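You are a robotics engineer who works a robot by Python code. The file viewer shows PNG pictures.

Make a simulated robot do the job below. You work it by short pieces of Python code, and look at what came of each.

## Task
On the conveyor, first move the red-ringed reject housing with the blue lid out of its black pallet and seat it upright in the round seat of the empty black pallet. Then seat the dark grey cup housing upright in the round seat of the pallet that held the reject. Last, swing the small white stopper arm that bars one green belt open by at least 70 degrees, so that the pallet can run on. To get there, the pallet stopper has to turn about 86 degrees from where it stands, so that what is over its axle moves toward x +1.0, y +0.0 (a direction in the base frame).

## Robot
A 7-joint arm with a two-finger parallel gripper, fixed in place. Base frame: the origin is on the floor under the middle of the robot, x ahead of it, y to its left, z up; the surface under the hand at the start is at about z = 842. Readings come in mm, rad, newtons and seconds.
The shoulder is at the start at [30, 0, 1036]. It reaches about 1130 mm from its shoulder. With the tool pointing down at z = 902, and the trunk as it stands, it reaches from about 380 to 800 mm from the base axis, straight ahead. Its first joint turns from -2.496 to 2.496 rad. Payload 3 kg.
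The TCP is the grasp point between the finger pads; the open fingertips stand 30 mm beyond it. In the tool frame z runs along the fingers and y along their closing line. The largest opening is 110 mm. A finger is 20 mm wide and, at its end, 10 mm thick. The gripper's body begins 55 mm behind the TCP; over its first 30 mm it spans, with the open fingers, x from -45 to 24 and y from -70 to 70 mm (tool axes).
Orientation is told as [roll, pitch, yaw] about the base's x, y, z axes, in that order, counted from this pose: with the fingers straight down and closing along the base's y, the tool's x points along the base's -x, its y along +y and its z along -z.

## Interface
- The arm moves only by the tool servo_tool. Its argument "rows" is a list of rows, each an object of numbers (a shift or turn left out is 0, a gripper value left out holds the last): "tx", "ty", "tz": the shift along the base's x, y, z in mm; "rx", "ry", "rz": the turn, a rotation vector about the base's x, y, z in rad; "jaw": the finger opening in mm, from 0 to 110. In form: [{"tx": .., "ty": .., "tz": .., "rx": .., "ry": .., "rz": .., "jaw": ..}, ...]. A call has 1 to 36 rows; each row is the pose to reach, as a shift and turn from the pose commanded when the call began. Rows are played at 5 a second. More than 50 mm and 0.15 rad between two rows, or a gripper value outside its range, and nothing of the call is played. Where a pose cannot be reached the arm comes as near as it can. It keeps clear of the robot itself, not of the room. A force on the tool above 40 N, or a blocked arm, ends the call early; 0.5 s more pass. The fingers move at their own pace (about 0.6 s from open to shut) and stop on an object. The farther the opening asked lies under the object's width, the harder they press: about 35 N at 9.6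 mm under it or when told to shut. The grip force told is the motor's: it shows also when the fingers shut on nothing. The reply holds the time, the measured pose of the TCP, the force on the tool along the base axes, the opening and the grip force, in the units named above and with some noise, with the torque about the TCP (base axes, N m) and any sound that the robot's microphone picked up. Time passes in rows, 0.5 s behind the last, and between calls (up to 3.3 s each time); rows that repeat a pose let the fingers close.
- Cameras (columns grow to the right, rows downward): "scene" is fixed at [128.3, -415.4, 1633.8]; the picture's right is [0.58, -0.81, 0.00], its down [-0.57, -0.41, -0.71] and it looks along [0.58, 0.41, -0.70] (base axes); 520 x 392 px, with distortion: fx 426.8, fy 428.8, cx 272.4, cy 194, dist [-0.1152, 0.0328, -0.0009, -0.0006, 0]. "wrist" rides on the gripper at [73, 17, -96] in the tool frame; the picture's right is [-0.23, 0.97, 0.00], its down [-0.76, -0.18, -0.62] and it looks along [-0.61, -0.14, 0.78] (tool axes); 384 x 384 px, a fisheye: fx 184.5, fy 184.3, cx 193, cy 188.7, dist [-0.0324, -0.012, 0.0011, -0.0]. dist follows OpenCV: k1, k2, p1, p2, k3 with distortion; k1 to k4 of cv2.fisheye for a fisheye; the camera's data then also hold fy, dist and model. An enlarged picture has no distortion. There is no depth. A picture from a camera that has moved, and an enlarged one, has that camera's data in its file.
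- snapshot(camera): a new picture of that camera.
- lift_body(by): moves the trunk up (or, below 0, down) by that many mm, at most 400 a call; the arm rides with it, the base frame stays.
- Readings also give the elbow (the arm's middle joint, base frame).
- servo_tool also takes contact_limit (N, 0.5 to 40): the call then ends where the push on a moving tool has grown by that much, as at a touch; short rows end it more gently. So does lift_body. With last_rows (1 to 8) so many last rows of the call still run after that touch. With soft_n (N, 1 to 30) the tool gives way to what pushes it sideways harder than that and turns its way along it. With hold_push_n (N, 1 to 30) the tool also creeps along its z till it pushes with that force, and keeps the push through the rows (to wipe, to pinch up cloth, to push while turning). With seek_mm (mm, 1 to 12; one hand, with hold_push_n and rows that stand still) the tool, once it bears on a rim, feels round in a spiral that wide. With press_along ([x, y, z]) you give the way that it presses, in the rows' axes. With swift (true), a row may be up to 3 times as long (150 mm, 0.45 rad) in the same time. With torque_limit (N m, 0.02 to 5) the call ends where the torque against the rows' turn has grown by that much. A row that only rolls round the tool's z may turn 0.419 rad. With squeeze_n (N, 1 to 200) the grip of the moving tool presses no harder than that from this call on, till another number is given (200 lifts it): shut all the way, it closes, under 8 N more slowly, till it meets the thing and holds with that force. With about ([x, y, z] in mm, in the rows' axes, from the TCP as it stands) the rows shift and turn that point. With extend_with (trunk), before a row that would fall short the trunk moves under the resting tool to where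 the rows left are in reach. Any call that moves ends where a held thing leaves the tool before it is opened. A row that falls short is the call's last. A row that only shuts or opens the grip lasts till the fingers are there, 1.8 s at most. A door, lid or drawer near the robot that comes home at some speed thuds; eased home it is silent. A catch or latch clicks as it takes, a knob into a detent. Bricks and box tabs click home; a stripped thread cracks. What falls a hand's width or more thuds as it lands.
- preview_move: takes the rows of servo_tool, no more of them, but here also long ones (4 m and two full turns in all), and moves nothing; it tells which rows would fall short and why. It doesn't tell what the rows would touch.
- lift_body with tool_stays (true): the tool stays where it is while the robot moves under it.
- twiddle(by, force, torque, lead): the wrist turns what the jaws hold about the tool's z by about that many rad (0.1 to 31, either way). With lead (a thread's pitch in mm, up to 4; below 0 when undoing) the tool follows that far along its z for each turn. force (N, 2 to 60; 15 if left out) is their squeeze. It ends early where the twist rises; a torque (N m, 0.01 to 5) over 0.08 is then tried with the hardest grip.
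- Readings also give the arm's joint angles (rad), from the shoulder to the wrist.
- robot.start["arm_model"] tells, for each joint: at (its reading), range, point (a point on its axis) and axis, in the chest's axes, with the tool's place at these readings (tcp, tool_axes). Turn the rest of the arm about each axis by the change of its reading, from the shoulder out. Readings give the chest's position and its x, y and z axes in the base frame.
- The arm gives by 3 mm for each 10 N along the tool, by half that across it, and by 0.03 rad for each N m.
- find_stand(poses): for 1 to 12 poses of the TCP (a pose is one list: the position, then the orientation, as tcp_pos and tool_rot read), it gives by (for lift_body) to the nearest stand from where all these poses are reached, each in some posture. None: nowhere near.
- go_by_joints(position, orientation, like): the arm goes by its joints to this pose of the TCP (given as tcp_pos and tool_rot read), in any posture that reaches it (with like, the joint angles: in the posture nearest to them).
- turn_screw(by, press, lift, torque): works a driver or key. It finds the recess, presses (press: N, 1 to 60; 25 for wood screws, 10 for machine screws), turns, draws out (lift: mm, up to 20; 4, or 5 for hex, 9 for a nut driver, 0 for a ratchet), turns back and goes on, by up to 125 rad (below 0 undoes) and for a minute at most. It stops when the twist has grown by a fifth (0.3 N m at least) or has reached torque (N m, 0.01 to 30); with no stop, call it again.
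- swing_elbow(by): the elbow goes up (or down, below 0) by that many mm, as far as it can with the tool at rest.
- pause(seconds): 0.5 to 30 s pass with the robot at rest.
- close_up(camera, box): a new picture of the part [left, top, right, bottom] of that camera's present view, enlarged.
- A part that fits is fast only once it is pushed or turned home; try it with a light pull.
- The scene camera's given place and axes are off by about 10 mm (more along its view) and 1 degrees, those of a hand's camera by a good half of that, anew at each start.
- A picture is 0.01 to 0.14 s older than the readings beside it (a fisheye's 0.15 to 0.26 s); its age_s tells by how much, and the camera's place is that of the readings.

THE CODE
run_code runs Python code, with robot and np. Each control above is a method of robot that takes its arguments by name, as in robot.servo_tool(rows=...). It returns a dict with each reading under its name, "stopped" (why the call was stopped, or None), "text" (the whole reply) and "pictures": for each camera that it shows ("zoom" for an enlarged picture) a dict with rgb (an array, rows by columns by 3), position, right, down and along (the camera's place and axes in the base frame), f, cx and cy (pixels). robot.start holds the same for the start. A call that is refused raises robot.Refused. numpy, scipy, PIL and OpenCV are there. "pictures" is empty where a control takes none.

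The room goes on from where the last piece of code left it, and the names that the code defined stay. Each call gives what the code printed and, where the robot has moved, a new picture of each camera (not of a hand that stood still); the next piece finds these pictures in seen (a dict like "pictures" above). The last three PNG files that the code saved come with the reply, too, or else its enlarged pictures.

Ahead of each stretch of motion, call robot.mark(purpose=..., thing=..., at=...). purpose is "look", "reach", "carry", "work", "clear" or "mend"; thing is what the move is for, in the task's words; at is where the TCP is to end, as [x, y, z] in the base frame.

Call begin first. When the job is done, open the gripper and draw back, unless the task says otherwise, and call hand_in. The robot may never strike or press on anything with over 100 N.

Request:
begin()

```text
The code runs in /workdir/runs/start0.
time: 0.0
tcp_pos: [519.8, 279.3, 1138.3]
tool_rot: [0.001, 0.0, 0.0]
force: [-0.2, -0.1, 0.9]
ft_torque: [0.03, 0.0, -0.02]
width: 109.8
grasp_force: 0.1
joint angles: [-0.417, 0.194, -0.091, 0.34, 0.164, 0.4, 0.457]
elbow: [337.1, 190.9, 1498.5]
trunk travel left (down, up): [-415.0, 75.0]
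chest position: [0.1, -0.7, 1120.1]
chest axes: [[1.0, -0.0004, -0.0005], [0.0004, 1.0, 0.0], [0.0005, 0.0, 1.0]]
at 0 s; pictures: scene, wrist
```

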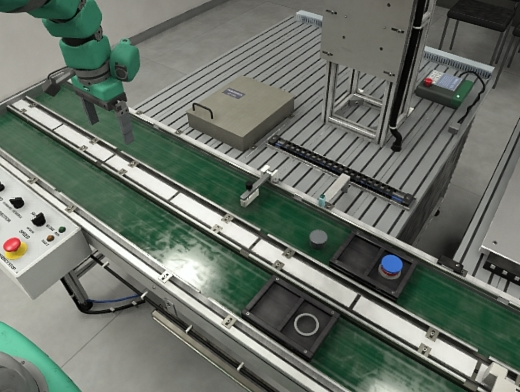

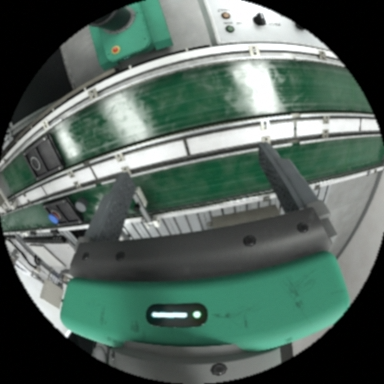

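```python
print(robot.start.keys())
print(robot.start['arm_model'])
for k,v in robot.start['pictures'].items():
    print(k,{a:b for a,b in v.items() if a!='rgb'})
z1=robot.close_up(camera='scene',box=[300,210,430,310])
z2=robot.close_up(camera='scene',box=[230,265,360,365])
z3=robot.close_up(camera='scene',box=[220,155,300,220])
for z in (z1,z2,z3):
    print(z['text']); print({a:(b if a!='rgb' else b.shape) for a,b in z['pictures']['zoom'].items()})
```

```text
dict_keys(['stopped', 'text', 'time', 'tcp_pos', 'tool_rot', 'force', 'ft_torque', 'width', 'grasp_force', 'joint angles', 'elbow', 'trunk travel left (down, up)', 'chest position', 'chest axes', 'pictures', 'arm_model'])
{'at': [-0.41644, 0.19338, -0.09163, 0.33947, 0.16406, 0.40003, 0.45815], 'range': [[-2.46091, 2.46091], [-0.41888, 0.64577], [-0.62832, 0.62832], [-0.29671, 0.64577], [-2.86234, 2.86234], [-0.68068, 0.68068], [-3.00197, 3.00197]], 'point': [[29.4, 0.0, -83.5], [66.8, 16.5, 138.8], [136.1, 54.4, 259.0], [333.7, 188.4, 379.7], [393.9, 218.0, 353.6], [518.3, 279.3, 214.4], [518.3, 279.3, 154.4]], 'axis': [[0.0005, 0.0, -1.0], [-1.2137, 2.7435, -0.0005], [1.5303, 0.6768, -1.0956], [-1.956, 3.4354, -0.61], [0.8363, 0.412, -0.3617], [-1.3259, 2.6911, -0.0006], [0.0006, 0.0001, -1.0]], 'slides': [False, False, False, False, False, False, False], 'tcp': [518.4, 279.3, 19.4], 'tool_axes': [[-1.0, 0.0004, -0.0006], [0.0004, 1.0, 0.0001], [0.0006, 0.0001, -1.0]]}
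scene {'position': array([ 128.3, -415.4, 1633.8]), 'right': array([ 0.5818, -0.8133,  0.    ]), 'down': array([-0.573 , -0.4098, -0.7097]), 'along': array([ 0.5773,  0.4129, -0.7045]), 'f': 426.8, 'cx': 272.4, 'cy': 194.0, 'fy': 428.8, 'dist': array([-0.1152,  0.0328, -0.0009, -0.0006,  0.    ]), 'model': 'radial', 'age_s': 0.043}
wrist {'position': array([ 447.3,  296.8, 1233.1]), 'right': array([ 0.2292,  0.9734, -0.    ]), 'down': array([ 0.7618, -0.1794,  0.6225]), 'along': array([ 0.6059, -0.1427, -0.7827]), 'f': 184.5, 'cx': 193.0, 'cy': 188.7, 'fy': 184.3, 'dist': array([-0.0324, -0.012 ,  0.0011, -0.    ]), 'model': 'fisheye', 'age_s': 0.227}
3.82 times; it has an f, cx and cy of its own
{'position': array([ 128.3, -415.4, 1633.8]), 'right': array([ 0.5818, -0.8133,  0.    ]), 'down': array([-0.573 , -0.4098, -0.7097]), 'along': array([ 0.5773,  0.4129, -0.7045]), 'f': 1630.4, 'cx': -101.6, 'cy': -61.0, 'age_s': 0.043, 'rgb': (392, 520, 3)}
3.79 times; it has an f, cx and cy of its own
{'position': array([ 128.3, -415.4, 1633.8]), 'right': array([ 0.5818, -0.8133,  0.    ]), 'down': array([-0.573 , -0.4098, -0.7097]), 'along': array([ 0.5773,  0.4129, -0.7045]), 'f': 1616.1, 'cx': 171.6, 'cy': -268.9, 'age_s': 0.043, 'rgb': (392, 520, 3)}
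6.04 times; it has an f, cx and cy of its own
{'position': array([ 128.3, -415.4, 1633.8]), 'right': array([ 0.5818, -0.8133,  0.    ]), 'down': array([-0.573 , -0.4098, -0.7097]), 'along': array([ 0.5773,  0.4129, -0.7045]), 'f': 2577.6, 'cx': 335.1, 'cy': 235.1, 'age_s': 0.043, 'rgb': (392, 520, 3)}
at 0 s; pictures: 002_zoom.png, 003_zoom.png, 004_zoom.png
```

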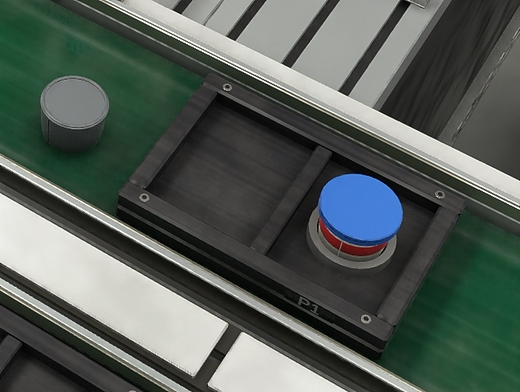

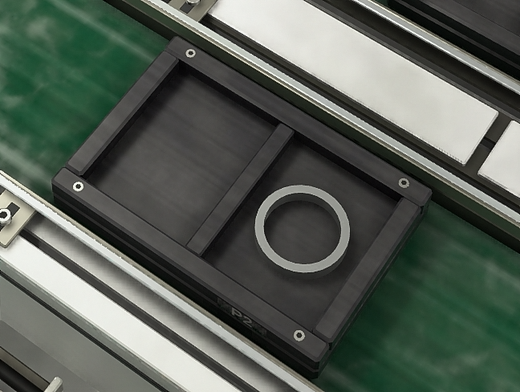

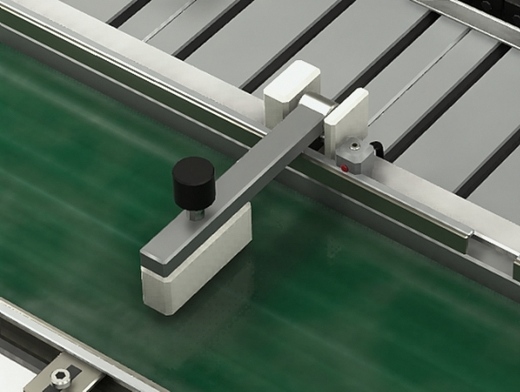

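```python
import cv2
from PIL import Image
def ray(p,u,v):
    if 'dist' in p and p.get('model')=='fisheye':
        K=np.array([[p['f'],0,p['cx']],[0,p['fy'],p['cy']],[0,0,1.]])
        x,y=cv2.fisheye.undistortPoints(np.array([[[u,v]]],float),K,np.array(p['dist'],float))[0,0]
    elif 'dist' in p:
        K=np.array([[p['f'],0,p['cx']],[0,p['fy'],p['cy']],[0,0,1.]])
        x,y=cv2.undistortPoints(np.array([[[u,v]]],float),K,np.array(p['dist'],float))[0,0]
    else:
        x=(u-p['cx'])/p['f'];y=(v-p['cy'])/p.get('fy',p['f'])
    d=x*np.array(p['right'])+y*np.array(p['down'])+np.array(p['along'])
    return np.array(p['position'],float),d/np.linalg.norm(d)
def onz(p,u,v,z):
    o,d=ray(p,u,v);return o+d*(z-o[2])/d[2]
def proj(p,P):
    P=np.atleast_2d(np.array(P,float))-p['position']
    c=np.stack([P@p['right'],P@p['down'],P@p['along']],1)
    K=np.array([[p['f'],0,p['cx']],[0,p.get('fy',p['f']),p['cy']],[0,0,1.]])
    if p.get('model')=='fisheye':
        return cv2.fisheye.projectPoints(c[None],np.zeros(3),np.zeros(3),K,np.array(p['dist'],float))[0][0]
    return cv2.projectPoints(c,np.zeros(3),np.zeros(3),K,np.array(p.get('dist',np.zeros(5)),float))[0][:,0]
def tri(rays):
    A=np.zeros((3,3));b=np.zeros(3)
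    for o,d in rays:
        M=np.eye(3)-np.outer(d,d);A+=M;b+=M@o
    X=np.linalg.solve(A,b)
    return X,[float(np.linalg.norm(np.cross(X-o,d))) for o,d in rays]
np.set_printoptions(precision=2,suppress=True)
Z1,Z2,Z3=[z['pictures']['zoom'] for z in (z1,z2,z3)]
Z4=robot.close_up(camera='scene',box=[295,218,345,256])['pictures']['zoom']
Z5=robot.close_up(camera='scene',box=[365,246,415,284])['pictures']['zoom']
W1=robot.close_up(camera='wrist',box=[10,130,170,250])['pictures']['zoom']
print('cup',onz(Z1,72,130,842),onz(Z1,75,100,872))
print('rej',onz(Z1,360,207,900),onz(Z1,352,235,870))
print('seat2',onz(Z2,302,229,870))
print('stop',onz(Z3,170,315,845),onz(Z3,194,170,905),onz(Z3,318,105,880))
```

```text
cup [ 703.44 -135.64  842.  ] [ 702.4  -135.75  872.  ]
rej [ 707.21 -312.39  900.  ] [ 710.43 -312.54  870.  ]
seat2 [ 498.73 -232.53  870.  ]
stop [695.36  75.68 845.  ] [722.66  81.14 905.  ] [807.34  79.46 880.  ]
at 0 s; pictures: 005_zoom.png, 006_zoom.png, 007_zoom.png
```

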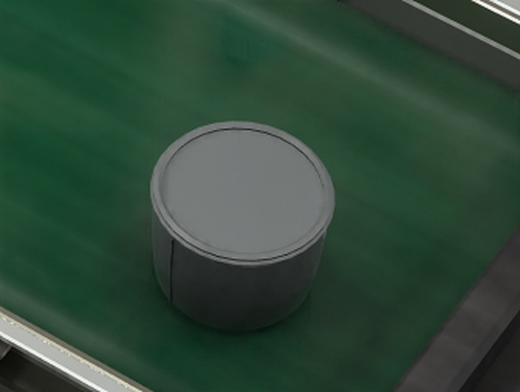

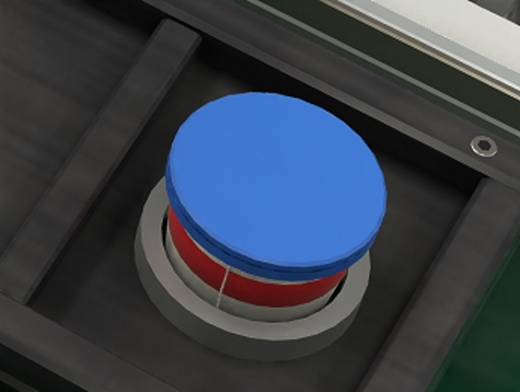

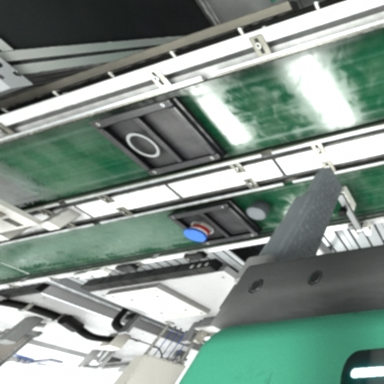

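```python
for n,p in (('Z4',Z4),('Z5',Z5),('W1',W1)): print(n,p['f'],p['cx'],p['cy'])
print('lid',tri([ray(Z5,277,179),ray(W1,195,235)]))
print('cup',tri([ray(Z4,243,191),ray(W1,256,213)]))
print('seat2',tri([ray(Z2,302,229),ray(W1,142.5,145)]))
def circ(P):
    P=np.array(P)[:,:2];A=np.c_[2*P,np.ones(len(P))];s=np.linalg.lstsq(A,(P**2).sum(1),rcond=None)[0]
    r=np.sqrt(s[2]+s[0]**2+s[1]**2);return s[:2],r,np.std(np.linalg.norm(P-s[:2],axis=1))
print(circ([onz(Z4,u,v,875) for u,v in [(150,188),(237,121),(336,197),(250,262),(175,142),(310,242)]]))
print(circ([onz(Z5,u,v,900) for u,v in [(168,165),(262,92),(386,192),(290,266),(200,235),(350,120)]]))
print(circ([onz(Z2,u,v,870) for u,v in [(255,229),(302,185),(350,229),(302,273)]]),circ([onz(Z2,u,v,870) for u,v in [(264,229),(302,193),(341,229),(302,264)]]))
for u,v in [(190,53),(404,183),(299,335),(78,186)]: print(onz(Z2,u,v,872))
for u,v in [(227,87),(440,194),(366,319),(144,197)]: print(onz(Z1,u,v,872))
print(robot.find_stand(poses=[[707,-312,900,0,0,0],[707,-312,1000,0,0,0],[499,-232,900,0,0,0],[702,-136,875,0,0,0],[720,80,910,0,0,0],[830,80,990,0,0,0]]))
print(robot.preview_move(rows=[dict(tx=187,ty=-591,tz=-138),dict(tx=187,ty=-591,tz=-238)])['text'])
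```

```text
Z4 4373.5 -230.6 -245.1
Z5 4262.3 -932.1 -521.1
W1 216.4 410.9 188.3
lid (array([ 726.85, -310.19,  887.25]), [7.191182807540397, 7.191182807540266])
cup (array([ 708.38, -135.19,  872.15]), [5.718946834317946, 5.718946834317548])
seat2 (array([ 509.1 , -231.69,  864.62]), [7.078966067852417, 7.078966067852527])
(array([ 699.19, -137.38]), np.float64(20.405554555147212), np.float64(0.2679400131004858))
(array([ 707.94, -312.51]), np.float64(22.837418245674538), np.float64(0.6721059130406686))
(array([ 499.28, -232.45]), np.float64(24.388389798219908), np.float64(0.06552928316335199)) (array([ 499.36, -232.39]), np.float64(19.727860248500836), np.float64(0.008699437388025002))
[ 551.4  -125.39  872.  ]
[ 550.76 -262.39  872.  ]
[ 449.65 -261.69  872.  ]
[ 450.38 -125.05  872.  ]
[ 764.89 -205.58  872.  ]
[ 764.41 -341.94  872.  ]
[ 663.03 -341.72  872.  ]
[ 663.9  -205.05  872.  ]
{'stopped': None, 'text': 'by: None', 'by': None, 'pictures': {}}
every row is in reach
at 0 s; pictures: scene, wrist
```

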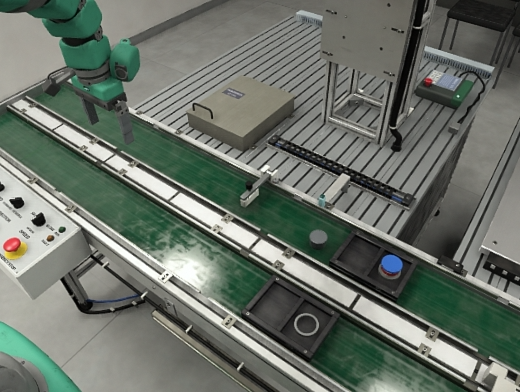

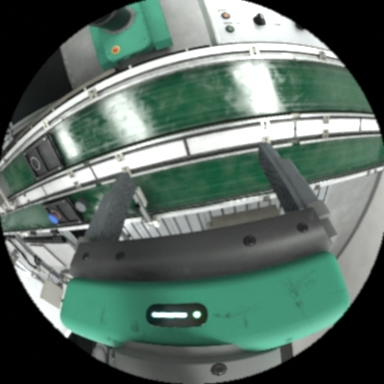

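```python
from scipy.spatial.transform import Rotation as Rot
cmd={'p':np.array([519.8,279.3,1138.3]),'R':Rot.identity(),'jaw':110.}
log=[]
def show(r):
    print('t',r['time'],'pos',r['tcp_pos'],'rot',r['tool_rot'],'F',r['force'],'T',r['ft_torque'],'w',r['width'],'g',r['grasp_force'],'stop',r['stopped'])
def mkrows(poses):
    rows=[]
    for p,R,j in poses:
        d=np.array(p)-cmd['p'];rv=(R*cmd['R'].inv()).as_rotvec()
        row=dict(tx=float(d[0]),ty=float(d[1]),tz=float(d[2]),rx=float(rv[0]),ry=float(rv[1]),rz=float(rv[2]))
        if j is not None: row['jaw']=float(j)
        rows.append(row)
    return rows
def play(poses,**kw):
    r=robot.servo_tool(rows=mkrows(poses),**kw)
    if r['stopped'] is None:
        cmd['p']=np.array(poses[-1][0],float);cmd['R']=poses[-1][1]
    else:
        cmd['p']=np.array(r['tcp_pos'],float);cmd['R']=Rot.from_euler('xyz',r['tool_rot'])
    if poses[-1][2] is not None: cmd['jaw']=poses[-1][2]
    log.append(r);show(r);return r
def line(p,R=None,jaw=None,step=42,n=None):
    p=np.array(p,float);R=cmd['R'] if R is None else R
    rv=(R*cmd['R'].inv()).as_rotvec()
    if n is None: n=int(max(2,np.ceil(1.5*np.linalg.norm(p-cmd['p'])/step),np.ceil(1.5*np.linalg.norm(rv)/0.13)))
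    out=[]
    for i in range(1,n+1):
        t=i/n;s=3*t*t-2*t**3
        out.append((cmd['p']+s*(p-cmd['p']),Rot.from_rotvec(rv*s)*cmd['R'],None if jaw is None else jaw))
    return out
def zoomat(cam,pic,P,half):
    u,v=proj(pic,P)[0]
    hv=half if cam=='wrist' else half*392/520
    return robot.close_up(camera=cam,box=[int(u-half),int(v-hv),int(u+half),int(v+hv)])['pictures']['zoom']
robot.mark(purpose='reach',thing='red-ringed reject housing with the blue lid',at=[712,-312,910])
r=play(line([600,30,1075]))
A=r['pictures']['wrist']
A_stop=zoomat('wrist',A,[760,80,875],45)
A_cup=zoomat('wrist',A,[705,-220,875],45)
A_p2=zoomat('wrist',A,[503,-195,870],45)
```

```text
t 3.1 pos [598.4, 30.7, 1075.0] rot [0.001, 0.002, 0.0] F [-0.2, 0.0, 0.4] T [-0.01, 0.01, 0.03] w 109.8 g 0.1 stop None
Traceback (most recent call last):
  File "code4", line 37, in <module>
    A=r['pictures']['wrist']
      ~~~~~~~~~~~~~^^^^^^^^^
KeyError: 'wrist'
at 3 s; pictures: scene, wrist
```

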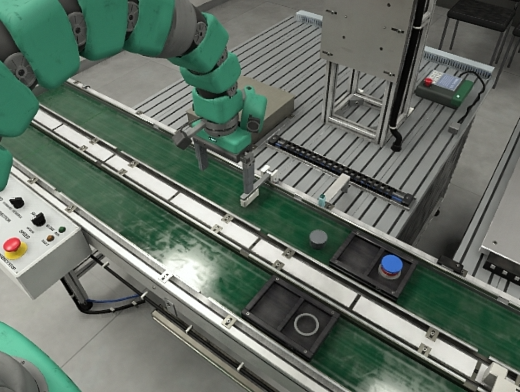

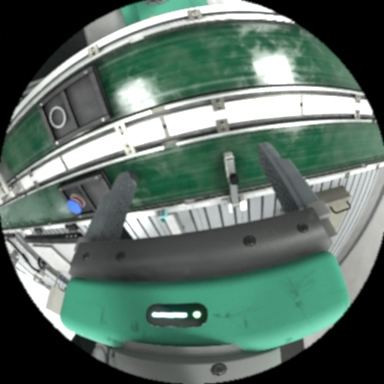

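```python
sn=robot.snapshot(camera='wrist');print(sn['text'])
A=sn['pictures']['wrist'];print({a:b for a,b in A.items() if a!='rgb'})
A_stop=zoomat('wrist',A,[760,80,875],40)
A_p1=zoomat('wrist',A,[712,-280,875],35)
A_p2=zoomat('wrist',A,[503,-195,870],45)
```

```text
taken
{'position': array([ 526.5,   47.5, 1172.2]), 'right': array([ 0.23,  0.97, -0.  ]), 'down': array([ 0.76, -0.18,  0.62]), 'along': array([ 0.61, -0.14, -0.78]), 'f': 184.5, 'cx': 193.0, 'cy': 188.7, 'fy': 184.3, 'dist': array([-0.03, -0.01,  0.  , -0.  ]), 'model': 'fisheye', 'age_s': 0.196}
at 3 s; pictures: 014_zoom.png, 015_zoom.png, 016_zoom.png
```

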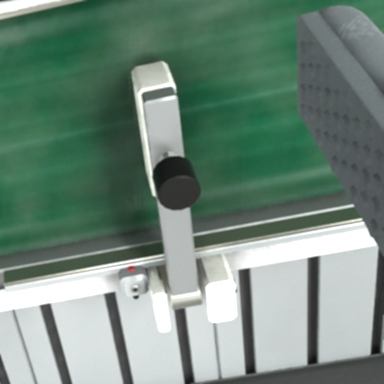

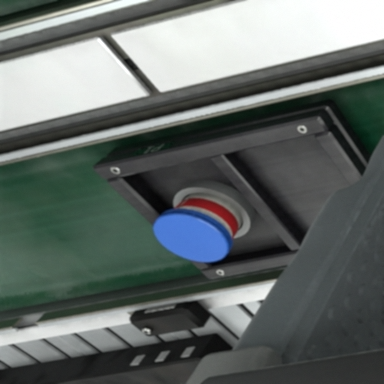

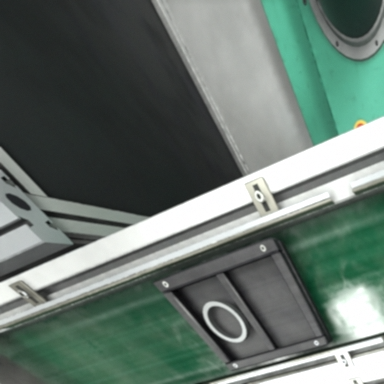

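```python
rA=r
rB=play(line([665,-175,1025]))
B=robot.snapshot(camera='wrist')['pictures']['wrist']
B_cup=zoomat('wrist',B,[706,-135,860],32)
B_p1=zoomat('wrist',B,[715,-275,870],60)
B_p2=zoomat('wrist',B,[510,-195,868],65)
```

```text
t 5.7 pos [664.6, -175.2, 1025.5] rot [0.001, 0.002, 0.0] F [-0.7, 0.2, 0.6] T [-0.04, -0.02, 0.02] w 109.8 g 0.0 stop None
Traceback (most recent call last):
  File "code6", line 6, in <module>
    B_p2=zoomat('wrist',B,[510,-195,868],65)
  File "code4", line 34, in zoomat
    return robot.close_up(camera=cam,box=[int(u-half),int(v-hv),int(u+half),int(v+hv)])['pictures']['zoom']
           ~~~~~~~~~~~~~~^^^^^^^^^^^^^^^^^^^^^^^^^^^^^^^^^^^^^^^^^^^^^^^^^^^^^^^^^^^^^^
Refused: -40 is not a number from 0 to 384
at 6 s; pictures: scene, wrist, 019_zoom.png, 020_zoom.png
```

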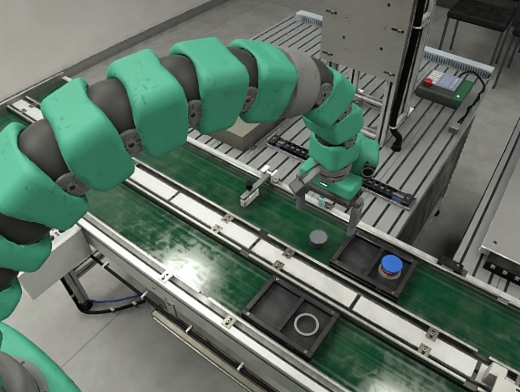

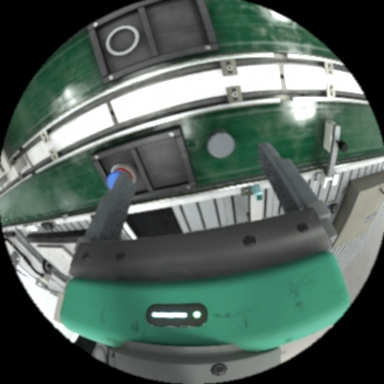

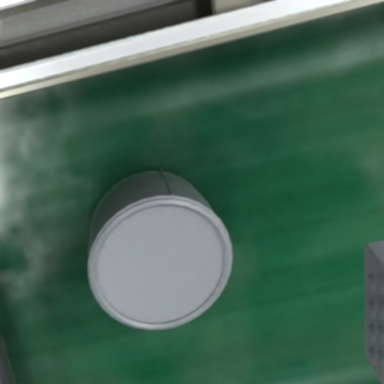

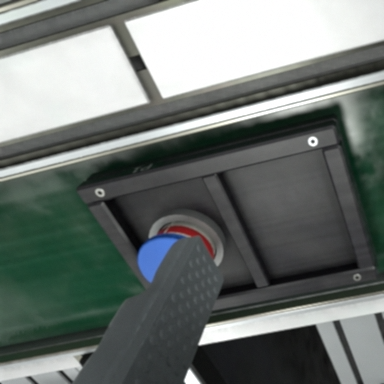

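```python
def zb(cam,box): return robot.close_up(camera=cam,box=box)['pictures']['zoom']
B_p2=zb('wrist',[85,5,165,85])
B_stop=zb('wrist',[300,115,370,205])
B_p2b=zb('wrist',[90,0,230,110])
```

```text
at 6 s; pictures: 022_zoom.png, 023_zoom.png, 024_zoom.png
```

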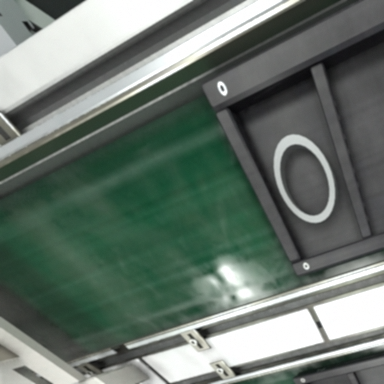

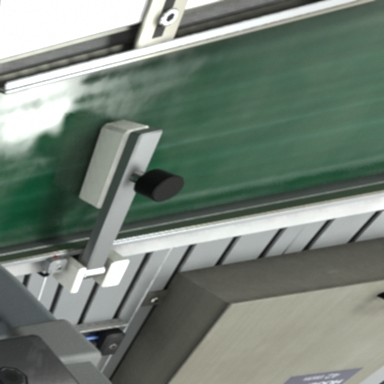

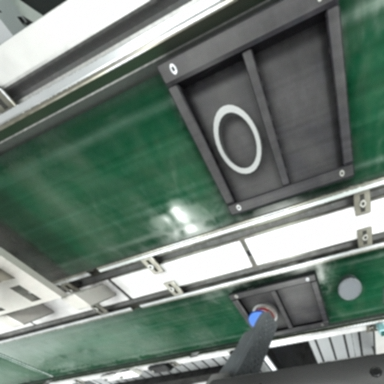

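```python
from scipy.optimize import least_squares
def refine(p,u,v,rad=7):
    g=p['rgb'].astype(float).mean(2)
    for _ in range(3):
        y,x=np.mgrid[:g.shape[0],:g.shape[1]]
        m=(x-u)**2+(y-v)**2<=rad**2
        lo=np.percentile(g[m],25);hi=g[m].max()
        b=((g>lo+0.4*(hi-lo))&m).astype(np.uint8)
        pts=cv2.convexHull(cv2.findNonZero(b));f=np.zeros_like(b);cv2.fillConvexPoly(f,pts,1)
        u,v=x[f>0].mean(),y[f>0].mean()
    return u,v
obs=[]  # name,pic,cam,u,v,sigma
def add(n,p,cam,u,v,ref=0,s=1.0):
    if ref: u,v=refine(p,u,v,ref)
    obs.append((n,p,cam,u,v,s))
# screws: a far/+y, b far/-y, c near/-y, d near/+y
for n,(u,v) in zip('abcd',[(190,53),(404,183),(299,335),(78,186)]): add('P2'+n,Z2,'s',u,v,8)
for n,(u,v) in zip('abcd',[(227,87),(440,194),(366,319),(144,197)]): add('P1'+n,Z1,'s',u,v,8)
add('lid',Z5,'s',277,179,s=3);add('cup',Z4,'s',243,191,s=2);add('seat2',Z2,'s',302.3,228.7);add('knob',Z3,'s',194,170,s=2);add('sens',Z3,'s',354.5,146,s=2);add('led',Z3,'s',345,168,s=2)
add('lid',W1,'w',195,235);add('cup',W1,'w',256,213);add('seat2',W1,'w',142.5,145)
for n,(u,v) in zip('bcd',[(220,272),(115,170),(302,129)]): add('P1'+n,A_p1,'w',u,v,7)
add('lid',A_p1,'w',192,237,s=2)
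for n,(u,v) in zip('abcd',[(316,342),(235,365),(165,284),(263,248)]): add('P2'+n,A_p2,'w',u,v,5)
add('seat2',A_p2,'w',225,322)
add('knob',A_stop,'w',179,192,s=2);add('led',A_stop,'w',131,269,s=2);add('sens',A_stop,'w',135,288,s=2)
add('cup',B_cup,'w',160,264,s=2)
for n,(u,v) in zip('acd',[(357,277),(100,192),(313,141)]): add('P1'+n,B_p1,'w',u,v,8)
add('P2c',B_p2,'w',222,88,9);add('P2b',B_p2,'w',306,266,6);add('seat2',B_p2,'w',305,180,s=2)
add('P2a',B_p2b,'w',342,173,6)
add('knob',B_stop,'w',168,188,s=2)
def corr(p,cam,x):
    e=x[:6] if cam=='w' else x[6:12]
    M=np.stack([p['right'],p['down'],p['along']],1).astype(float)
    M2=M@Rot.from_rotvec(e[3:]).as_matrix()
    q=dict(p);q['position']=np.array(p['position'])+M@e[:3];q['right'],q['down'],q['along']=M2.T
    return q
def pin(p,P):
    d=P-p['position'];z=d@p['along'];return np.array([p['cx']+p['f']*(d@p['right'])/z,p['cy']+p['f']*(d@p['down'])/z])
extra=[]
def BA(verbose=True):
    global X,PT
    names=sorted({o[0] for o in obs})
    x0=np.r_[np.zeros(12),np.concatenate([tri([ray(o[1],o[3],o[4]) for o in obs if o[0]==n])[0] for n in names])]
    def res(x):
        P={n:x[12+3*i:15+3*i] for i,n in enumerate(names)};out=[]
        for n,p,cam,u,v,s in obs:
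            sig=np.hypot(s*0.6,p['f']*(0.0015 if cam=='w' else 0.0002))
            out+=list((pin(corr(p,cam,x),P[n])-[u,v])/sig)
        out+=list(x[:3]/4)+list(x[3:6]/0.008)+list(x[6:9]/[8,8,14])+list(x[9:12]/0.014)
        for f in extra: out+=list(f(x,P))
        return np.array(out)
    s=least_squares(res,x0,x_scale=np.r_[[1]*3,[.002]*3,[1]*3,[.002]*3,np.ones(len(x0)-12)]);X=s.x
    C=np.linalg.inv(s.jac.T@s.jac);sd=np.sqrt(np.diag(C))
    PT={n:X[12+3*i:15+3*i] for i,n in enumerate(names)}
    print('w',X[:3],np.degrees(X[3:6]),'s',X[6:9],np.degrees(X[9:12]),'rms',np.sqrt(np.mean(s.fun**2)))
    for i,n in enumerate(names): print(n,PT[n],sd[12+3*i:15+3*i])
    for i,o in enumerate(obs):
        if np.abs(s.fun[2*i:2*i+2]).max()>2: print('res',i,o[0],o[2],s.fun[2*i:2*i+2])
BA()
```

```text
w [ 1.98 -1.19 -0.73] [0.14 0.23 0.21] s [ 9.5   0.52 -6.84] [ 0.31 -0.12 -0.76] rms 0.6126795779834561
P1a [ 784.18 -207.27  865.38] [4.59 3.76 4.76]
P1b [ 784.86 -346.47  865.65] [4.25 3.82 4.34]
P1c [ 681.78 -347.17  865.04] [4.16 3.77 4.16]
P1d [ 680.87 -208.06  864.86] [4.24 3.75 4.1 ]
P2a [ 565.04 -128.33  864.14] [4.28 3.81 3.94]
P2b [ 565.83 -267.63  864.61] [4.19 3.76 4.  ]
P2c [ 462.4  -268.46  864.15] [4.2  3.79 4.  ]
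P2d [ 461.02 -129.33  864.62] [4.29 3.88 3.91]
cup [ 715.83 -138.65  867.76] [4.34 3.78 4.27]
knob [731.68  80.33 904.98] [4.37 3.83 4.26]
led [807.43  56.74 862.85] [4.84 3.87 4.86]
lid [ 734.28 -316.01  884.23] [4.19 3.78 4.23]
seat2 [ 513.63 -237.37  859.4 ] [4.23 3.79 3.99]
sens [814.56  56.95 870.43] [4.83 3.86 4.86]
res 16 seat2 w [-2.27 -0.53]
at 6 s; pictures: none, as the robot has not moved
```

```python
I=Rot.identity()
def prev(poses): 
    t=robot.preview_move(rows=mkrows(poses))['text'];print(t)
prev([([725,-310,965],I,None),([734,-316,950],I,None),([734,-316,897],I,None),([740,-316,897],I,None),([740,-316,950],I,None)])
prev([([514,-237,950],I,None),([514,-237,897],I,None)])
for ps in ([[734,-316,897,0,0,0],[734,-316,960,0,0,0],[514,-237,897,0,0,0],[716,-138,880,0,0,0]],[[745,-316,897,0,0,0],[745,-316,960,0,0,0],[514,-237,897,0,0,0],[716,-138,880,0,0,0]],[[760,-316,897,0,0,0],[760,-316,960,0,0,0],[514,-237,897,0,0,0],[716,-138,880,0,0,0]]):
    print(robot.find_stand(poses=ps)['text'])
print(rB['text'])
```

```text
would fall short: row 4, 5 (row 4: the arm can't take that pose from this posture; short by 4.0 mm and 0.0 rad; no clear posture reaches the last pose from here; it does with the tool turned by [-0.262, 0.0, 0.0] rad about the base axes; with extend_with the robot looks for a place from which the rows are in reach)
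every row is in reach
by: 0.0
by: None
by: None
time: 5.7
tcp_pos: [664.6, -175.2, 1025.5]
tool_rot: [0.001, 0.002, 0.0]
force: [-0.7, 0.2, 0.6]
ft_torque: [-0.04, -0.02, 0.02]
width: 109.8
grasp_force: 0.0
joint angles: [0.072, 0.323, 0.155, 0.241, -0.188, 0.4, -0.26]
elbow: [465.0, -122.3, 1385.3]
joints allow a turn about the tool's z of: [3.491, -2.618]
trunk travel left (down, up): [-415.0, 75.0]
chest position: [0.3, -0.7, 1120.2]
chest axes: [[1.0, -0.0002, -0.0007], [0.0002, 1.0, 0.0], [0.0007, 0.0, 1.0]]
at 6 s; pictures: scene, wrist
```

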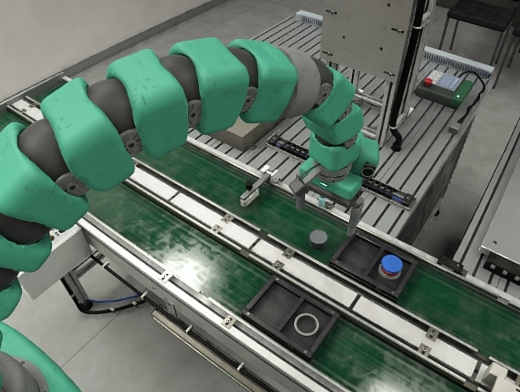

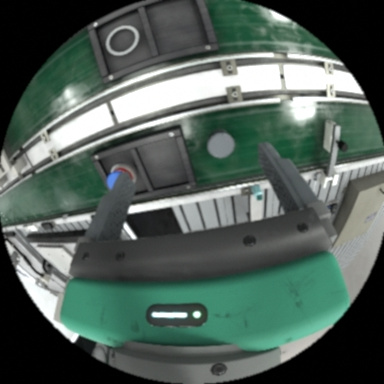

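```python
def Ry(a): return Rot.from_rotvec([0,a,0])
for a in (-0.1,-0.15):
    R=Ry(a);print(a)
    prev([([725,-310,965],R,None),([740,-320,950],R,None),([740,-320,890],R,None),([740,-320,950],R,None),([510,-237,950],R,None),([505,-237,890],R,None),([510,-237,950],R,None),([712,-138,950],R,None),([712,-138,880],R,None)])
# stopper reach
for a,p in ((-0.9,[715,80,915]),(-0.6,[722,80,920]),(-0.3,[726,80,920]),(-0.3,[840,80,990]),(-0.2,[840,80,990]),(-0.4,[840,80,990]),(-0.6,[835,80,990])):
    print(a,p,end=' ');prev([([700,50,980],Ry(a),None),(p,Ry(a),None)])
```

```text
-0.1
every row is in reach
-0.15
every row is in reach
-0.9 [715, 80, 915] every row is in reach
-0.6 [722, 80, 920] every row is in reach
-0.3 [726, 80, 920] every row is in reach
-0.3 [840, 80, 990] every row is in reach
-0.2 [840, 80, 990] every row is in reach
-0.4 [840, 80, 990] every row is in reach
-0.6 [835, 80, 990] every row is in reach
at 6 s; pictures: scene, wrist
```

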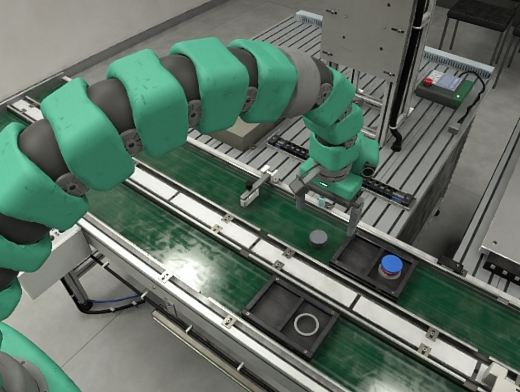

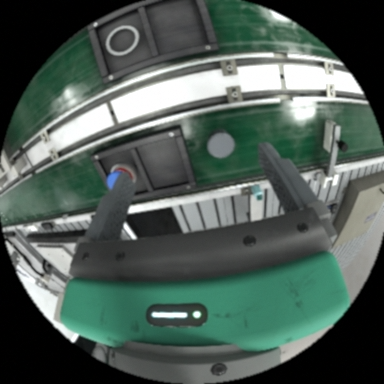

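```python
RG=Ry(-0.1)
robot.mark(purpose='reach',thing='red-ringed reject housing with the blue lid',at=[732,-316,899])
rC=play(line([727,-316,945],RG,jaw=76))
C=robot.snapshot(camera='wrist')['pictures']['wrist']
C_p1=zb('wrist',[130,70,320,230])
C_lid=zoomat('wrist',C,[734,-316,875],42)
C_s=zb('scene',[330,190,450,300])
```

```text
t 7.7 pos [726.2, -314.4, 944.9] rot [0.003, -0.096, 0.004] F [1.2, 0.8, 0.1] T [-0.01, -0.01, -0.01] w 75.7 g 0.0 stop None
at 8 s; pictures: scene, wrist, 043_zoom.png, 044_zoom.png, 045_zoom.png
```

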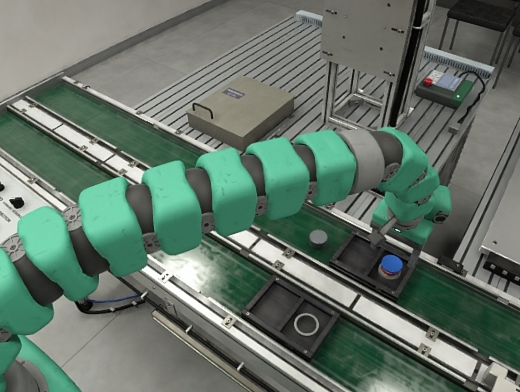

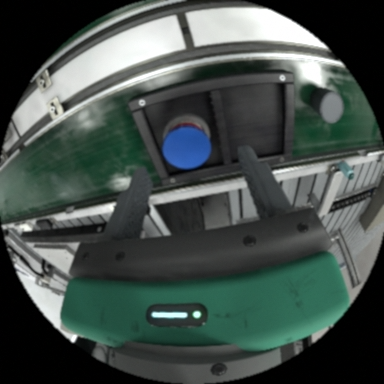

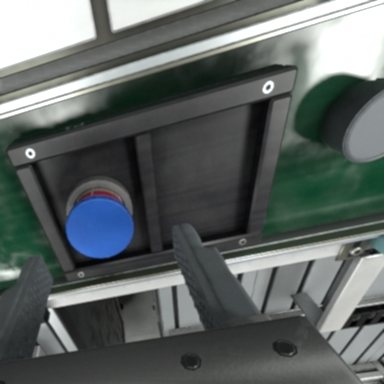

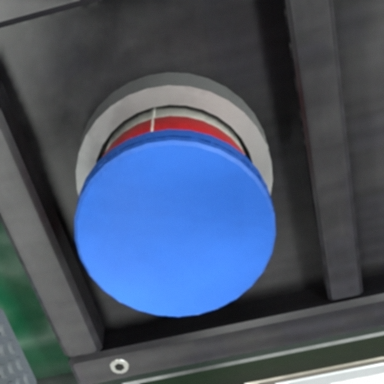

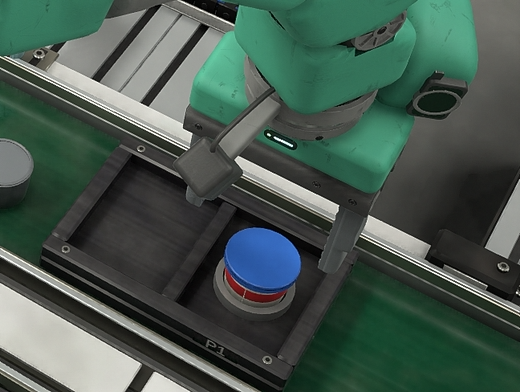

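```python
for n,(u,v,rr) in zip('abcd',[(242,242,5),(80,274,5),(30,153,7),(268,88,9)]): add('P1'+n,C_p1,'w',u,v,rr)
add('P1b',C_lid,'w',119,366,13)
add('lid',C_lid,'w',175,228,s=2)
BA()
def cz(p,cam,pts,z): return circ([onz(corr(p,cam,X),u,v,z) for u,v in pts])
print('lid',cz(C_lid,'w',[(75,232),(176,317),(275,228),(170,140),(104,290),(246,290)],PT['lid'][2]))
print('ring1 outer',cz(C_lid,'w',[(76,180),(88,135),(125,96),(172,85),(225,100),(262,140),(272,185)],PT['seat2'][2]))
print('ring1 inner',cz(C_lid,'w',[(98,160),(118,127),(170,105),(220,120),(250,158)],PT['seat2'][2]))
def overlay(p,cam,pts,name,scale=2):
    im=cv2.resize(p['rgb'].astype(np.uint8),None,fx=scale,fy=scale,interpolation=cv2.INTER_CUBIC).copy()
    for u,v in proj(corr(p,cam,X),pts): cv2.circle(im,(int(round((u+.5)*scale-.5)),int(round((v+.5)*scale-.5))),2,(255,255,0),-1)
    Image.fromarray(im).save(name)
def fingers(r):
    R=Rot.from_euler('xyz',r['tool_rot']).as_matrix()@np.diag([-1,1,-1.]);w=r['width']/2
    return [np.array(r['tcp_pos'])+R@np.array([x,s*(w+t),z]) for x in(-10,10) for s in(-1,1) for t,z in((0,30),(10,30),(0,0))]
C_f=zb('wrist',[110,110,290,250])
C_s2=zb('scene',[385,235,435,285])
overlay(C_f,'w',fingers(rC),'o1.png');overlay(C_s2,'s',fingers(rC),'o2.png')
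```

```text
w [ 2.96 -0.83  2.11] [0.34 0.29 0.31] s [12.38 -1.08 -8.11] [ 0.18 -0.26 -0.49] rms 0.6958445812005497
P1a [ 787.84 -206.8   858.92] [3.97 3.72 3.21]
P1b [ 787.2  -347.1   860.41] [3.92 3.69 3.1 ]
P1c [ 683.74 -347.82  859.98] [3.85 3.69 3.13]
P1d [ 683.08 -207.78  859.93] [3.88 3.71 3.08]
P2a [ 566.25 -127.33  860.53] [4.02 3.75 3.14]
P2b [ 566.97 -267.43  860.31] [3.94 3.71 3.2 ]
P2c [ 462.88 -268.06  860.38] [3.97 3.74 3.4 ]
P2d [ 461.78 -128.22  861.31] [4.03 3.8  3.35]
cup [ 718.25 -137.76  863.01] [3.98 3.73 3.14]
knob [733.2   81.28 902.81] [4.12 3.78 3.12]
led [809.63  57.89 859.26] [4.48 3.81 3.75]
lid [ 735.48 -316.42  879.23] [3.86 3.68 3.11]
seat2 [ 514.49 -236.89  855.36] [3.97 3.74 3.31]
sens [816.84  58.07 866.81] [4.47 3.81 3.73]
res 14 lid w [-2.13  0.63]
res 16 seat2 w [-2.46 -0.37]
lid (array([ 736.97, -316.81]), np.float64(23.288537723900586), np.float64(0.1189692729784327))
ring1 outer (array([ 736.22, -316.69]), np.float64(24.8743026482105), np.float64(0.21754239275103843))
ring1 inner (array([ 736.04, -316.58]), np.float64(20.047206021580767), np.float64(0.0884039601498374))
at 8 s; pictures: o1.png, o2.png
```

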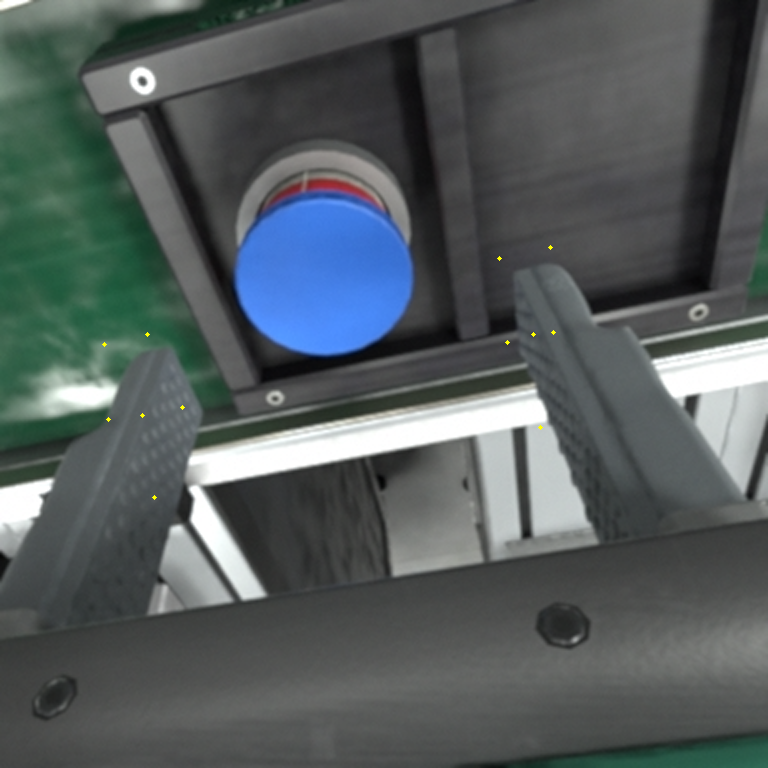

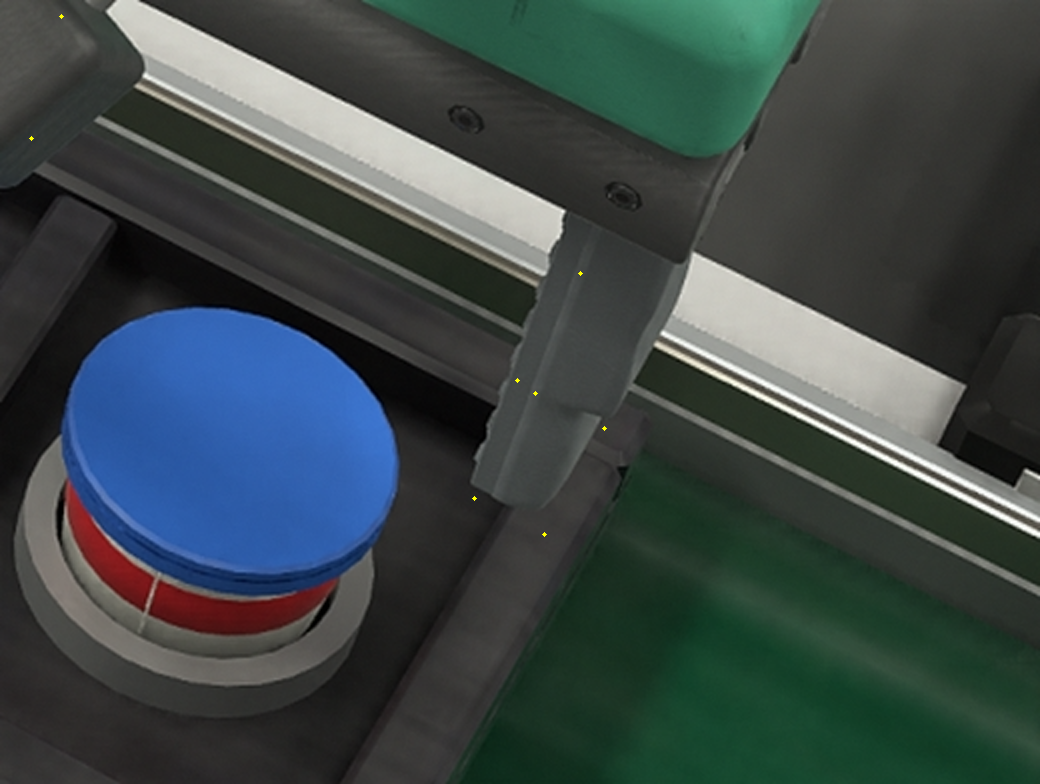

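```python
def toolpt(r,q):
    R=Rot.from_euler('xyz',r['tool_rot']).as_matrix()@np.diag([-1,1,-1.]);return np.array(r['tcp_pos'])+R@np.array(q,float)
def toolpt_cam(p,q):
    # tool point from the wrist picture's own nominal pose
    Mt=np.stack([[-0.2292,0.9734,0],[-0.7618,-0.1794,-0.6225],[-0.6059,-0.1427,0.7827]],1)
    M=np.stack([p['right'],p['down'],p['along']],1)
    return p['position']+M@Mt.T@(np.array(q,float)-[72.7,17.1,-96])
w=rC['width']/2
known=[(C_f,'w',toolpt_cam(C_f,[9,-w,30]),172/2,349/2,2),(C_f,'w',toolpt_cam(C_f,[-9,-w,30]),203/2,415/2,2),(C_f,'w',toolpt_cam(C_f,[9,w,30]),514/2,272/2,2),(C_f,'w',toolpt_cam(C_f,[-9,w,30]),519/2,347/2,3),
 (C_s2,'s',toolpt_cam(C_f,[9,-w,30]),472/2,481/2,5)]
print(toolpt_cam(C_f,[0,0,0]),toolpt_cam(C_lid,[0,0,0]),toolpt_cam(C_p1,[0,0,0]),toolpt_cam(B_cup,[0,0,0]),toolpt_cam(A_p1,[0,0,0]))
extra=[lambda x,P:np.concatenate([(pin(corr(p,c,x),Q)-[u,v])/s for p,c,Q,u,v,s in known]),
       lambda x,P:(lambda z:(z-z.mean())/0.3)(np.array([P[a+b][2] for a in('P1','P2') for b in 'abcd']))]
BA()
print('lid',cz(C_lid,'w',[(75,232),(176,317),(275,228),(170,140),(104,290),(246,290)],PT['lid'][2]))
print('ring1 outer',cz(C_lid,'w',[(76,180),(88,135),(125,96),(172,85),(225,100),(262,140),(272,185)],PT['seat2'][2]))
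print('ring1 inner',cz(C_lid,'w',[(98,160),(118,127),(170,105),(220,120),(250,158)],PT['seat2'][2]))
def ring(c,r,z,n=36): return [[c[0]+r*np.cos(t),c[1]+r*np.sin(t),z] for t in np.linspace(0,2*np.pi,n,endpoint=False)]
overlay(Z4,'s',ring(PT['cup'],20.8,PT['cup'][2])+ring(PT['cup'],18.5,PT['cup'][2]-28),'o1.png')
overlay(Z5,'s',ring(PT['lid'],23.3,PT['lid'][2])+ring(PT['lid'],18.5,PT['seat2'][2])+ring(PT['lid'],24.8,PT['seat2'][2]-8),'o2.png')
```

```text
[ 726.98 -314.22  945.44] [ 726.98 -314.22  945.44] [ 726.98 -314.22  945.44] [ 664.4  -174.43 1025.87] [ 599.1    30.41 1076.11]
w [-0.61 -1.73 -1.07] [0.3  0.32 0.39] s [ 11.79   2.94 -12.63] [ 0.31 -0.21 -0.51] rms 0.7030048318377483
P1a [ 783.84 -209.79  861.8 ] [1.19 0.61 1.39]
P1b [ 783.95 -349.91  861.92] [1.14 0.55 1.39]
P1c [ 680.29 -350.49  861.82] [1.01 0.57 1.39]
P1d [ 679.73 -210.52  861.82] [1.01 0.58 1.37]
P2a [ 563.03 -129.95  861.88] [1.07 0.71 1.39]
P2b [ 563.61 -270.13  861.85] [1.03 0.67 1.39]
P2c [ 459.47 -270.74  861.82] [1.08 0.76 1.4 ]
P2d [ 458.53 -130.79  862.  ] [1.11 0.86 1.4 ]
cup [ 715.09 -140.44  864.75] [1.23 0.66 1.71]
knob [729.99  78.56 904.91] [1.28 0.9  1.71]
led [806.36  55.13 861.53] [2.19 1.05 2.52]
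lid [ 732.02 -319.17  880.99] [1.14 0.55 1.55]
seat2 [ 511.12 -239.57  856.79] [1.07 0.74 1.52]
sens [813.54  55.29 869.12] [2.2  1.05 2.48]
res 14 lid w [-2.18  0.75]
res 16 seat2 w [-2.45 -0.27]
lid (array([ 733.44, -319.57]), np.float64(23.274210752709937), np.float64(0.12113341252875616))
ring1 outer (array([ 732.88, -319.47]), np.float64(24.904394930249268), np.float64(0.22003030451160593))
ring1 inner (array([ 732.71, -319.37]), np.float64(20.06947101231393), np.float64(0.08991211301485295))
at 8 s; pictures: o1.png, o2.png
```

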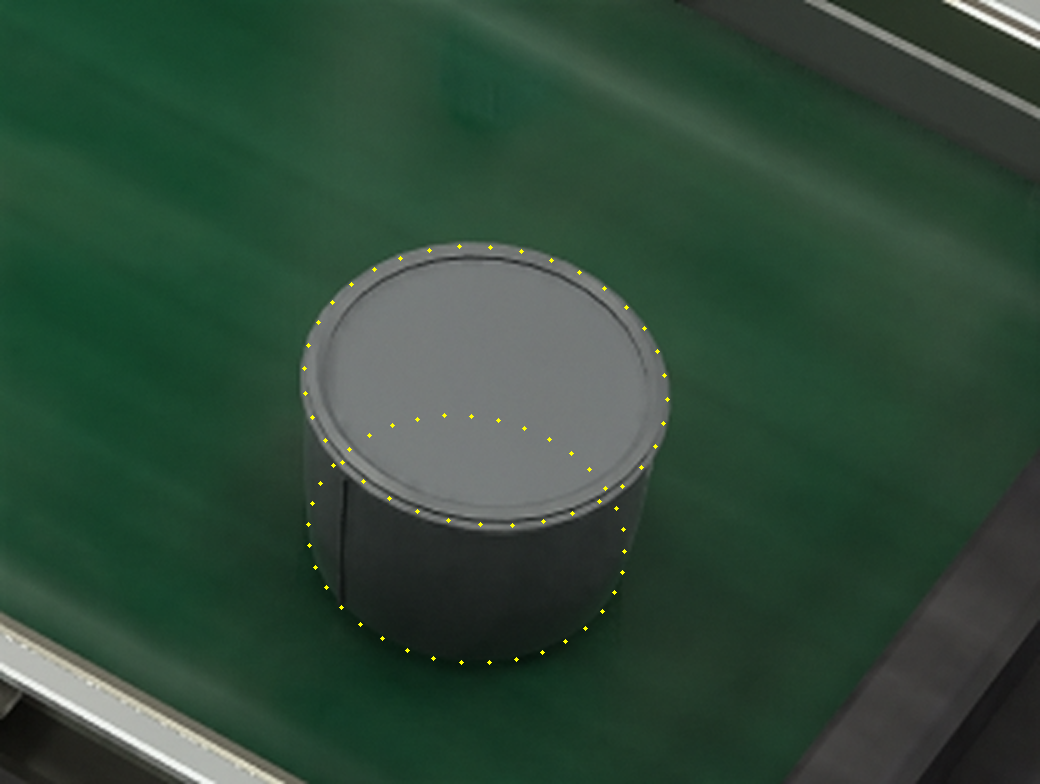

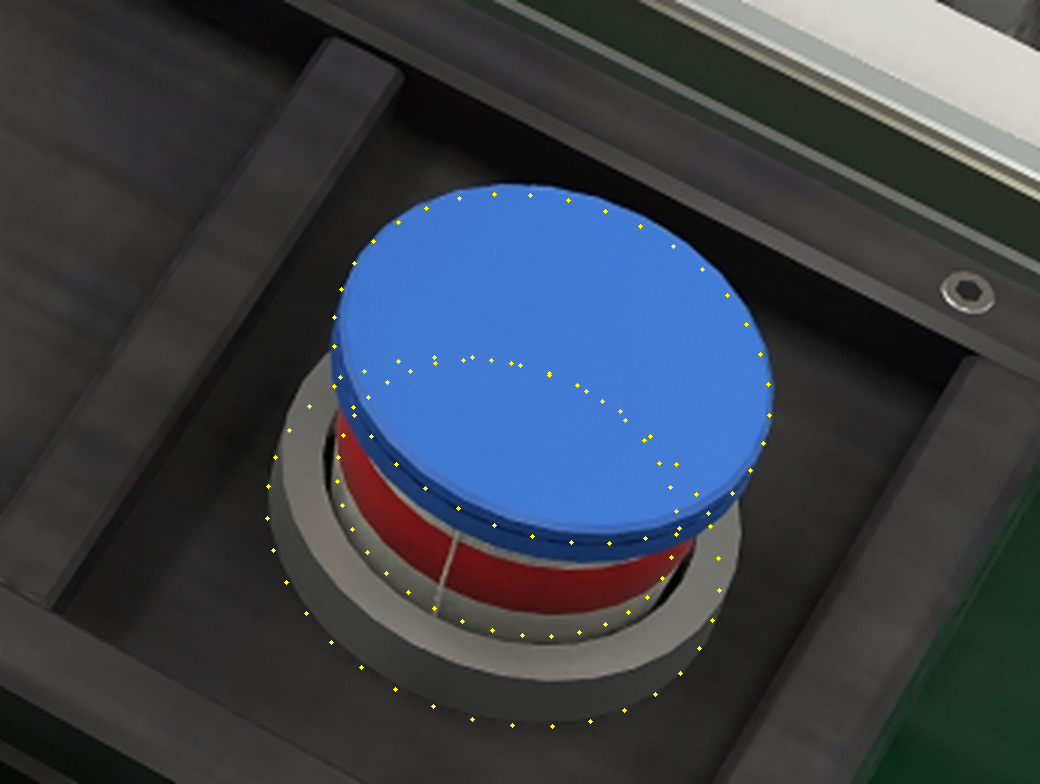

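```python
robot.mark(purpose='reach',thing='red-ringed reject housing with the blue lid',at=[730.7,-319.4,899])
rD=play(line([730.9,-320,899],RG,jaw=66,n=6),contact_limit=8)
D=robot.snapshot(camera='wrist')['pictures']['wrist']
D_f=zb('wrist',[125,105,275,245])
D_p=zb('wrist',[100,60,340,240])
D_s=zb('scene',[360,240,425,290])
print(toolpt_cam(D_f,[0,0,0]))
```

```text
t 10.2 pos [730.0, -320.1, 898.9] rot [0.003, -0.096, 0.002] F [-0.4, -0.6, -0.4] T [-0.01, 0.04, 0.02] w 65.7 g 0.0 stop None
[ 731.22 -319.34  898.74]
at 10 s; pictures: scene, wrist, 051_zoom.png, 052_zoom.png, 053_zoom.png
```

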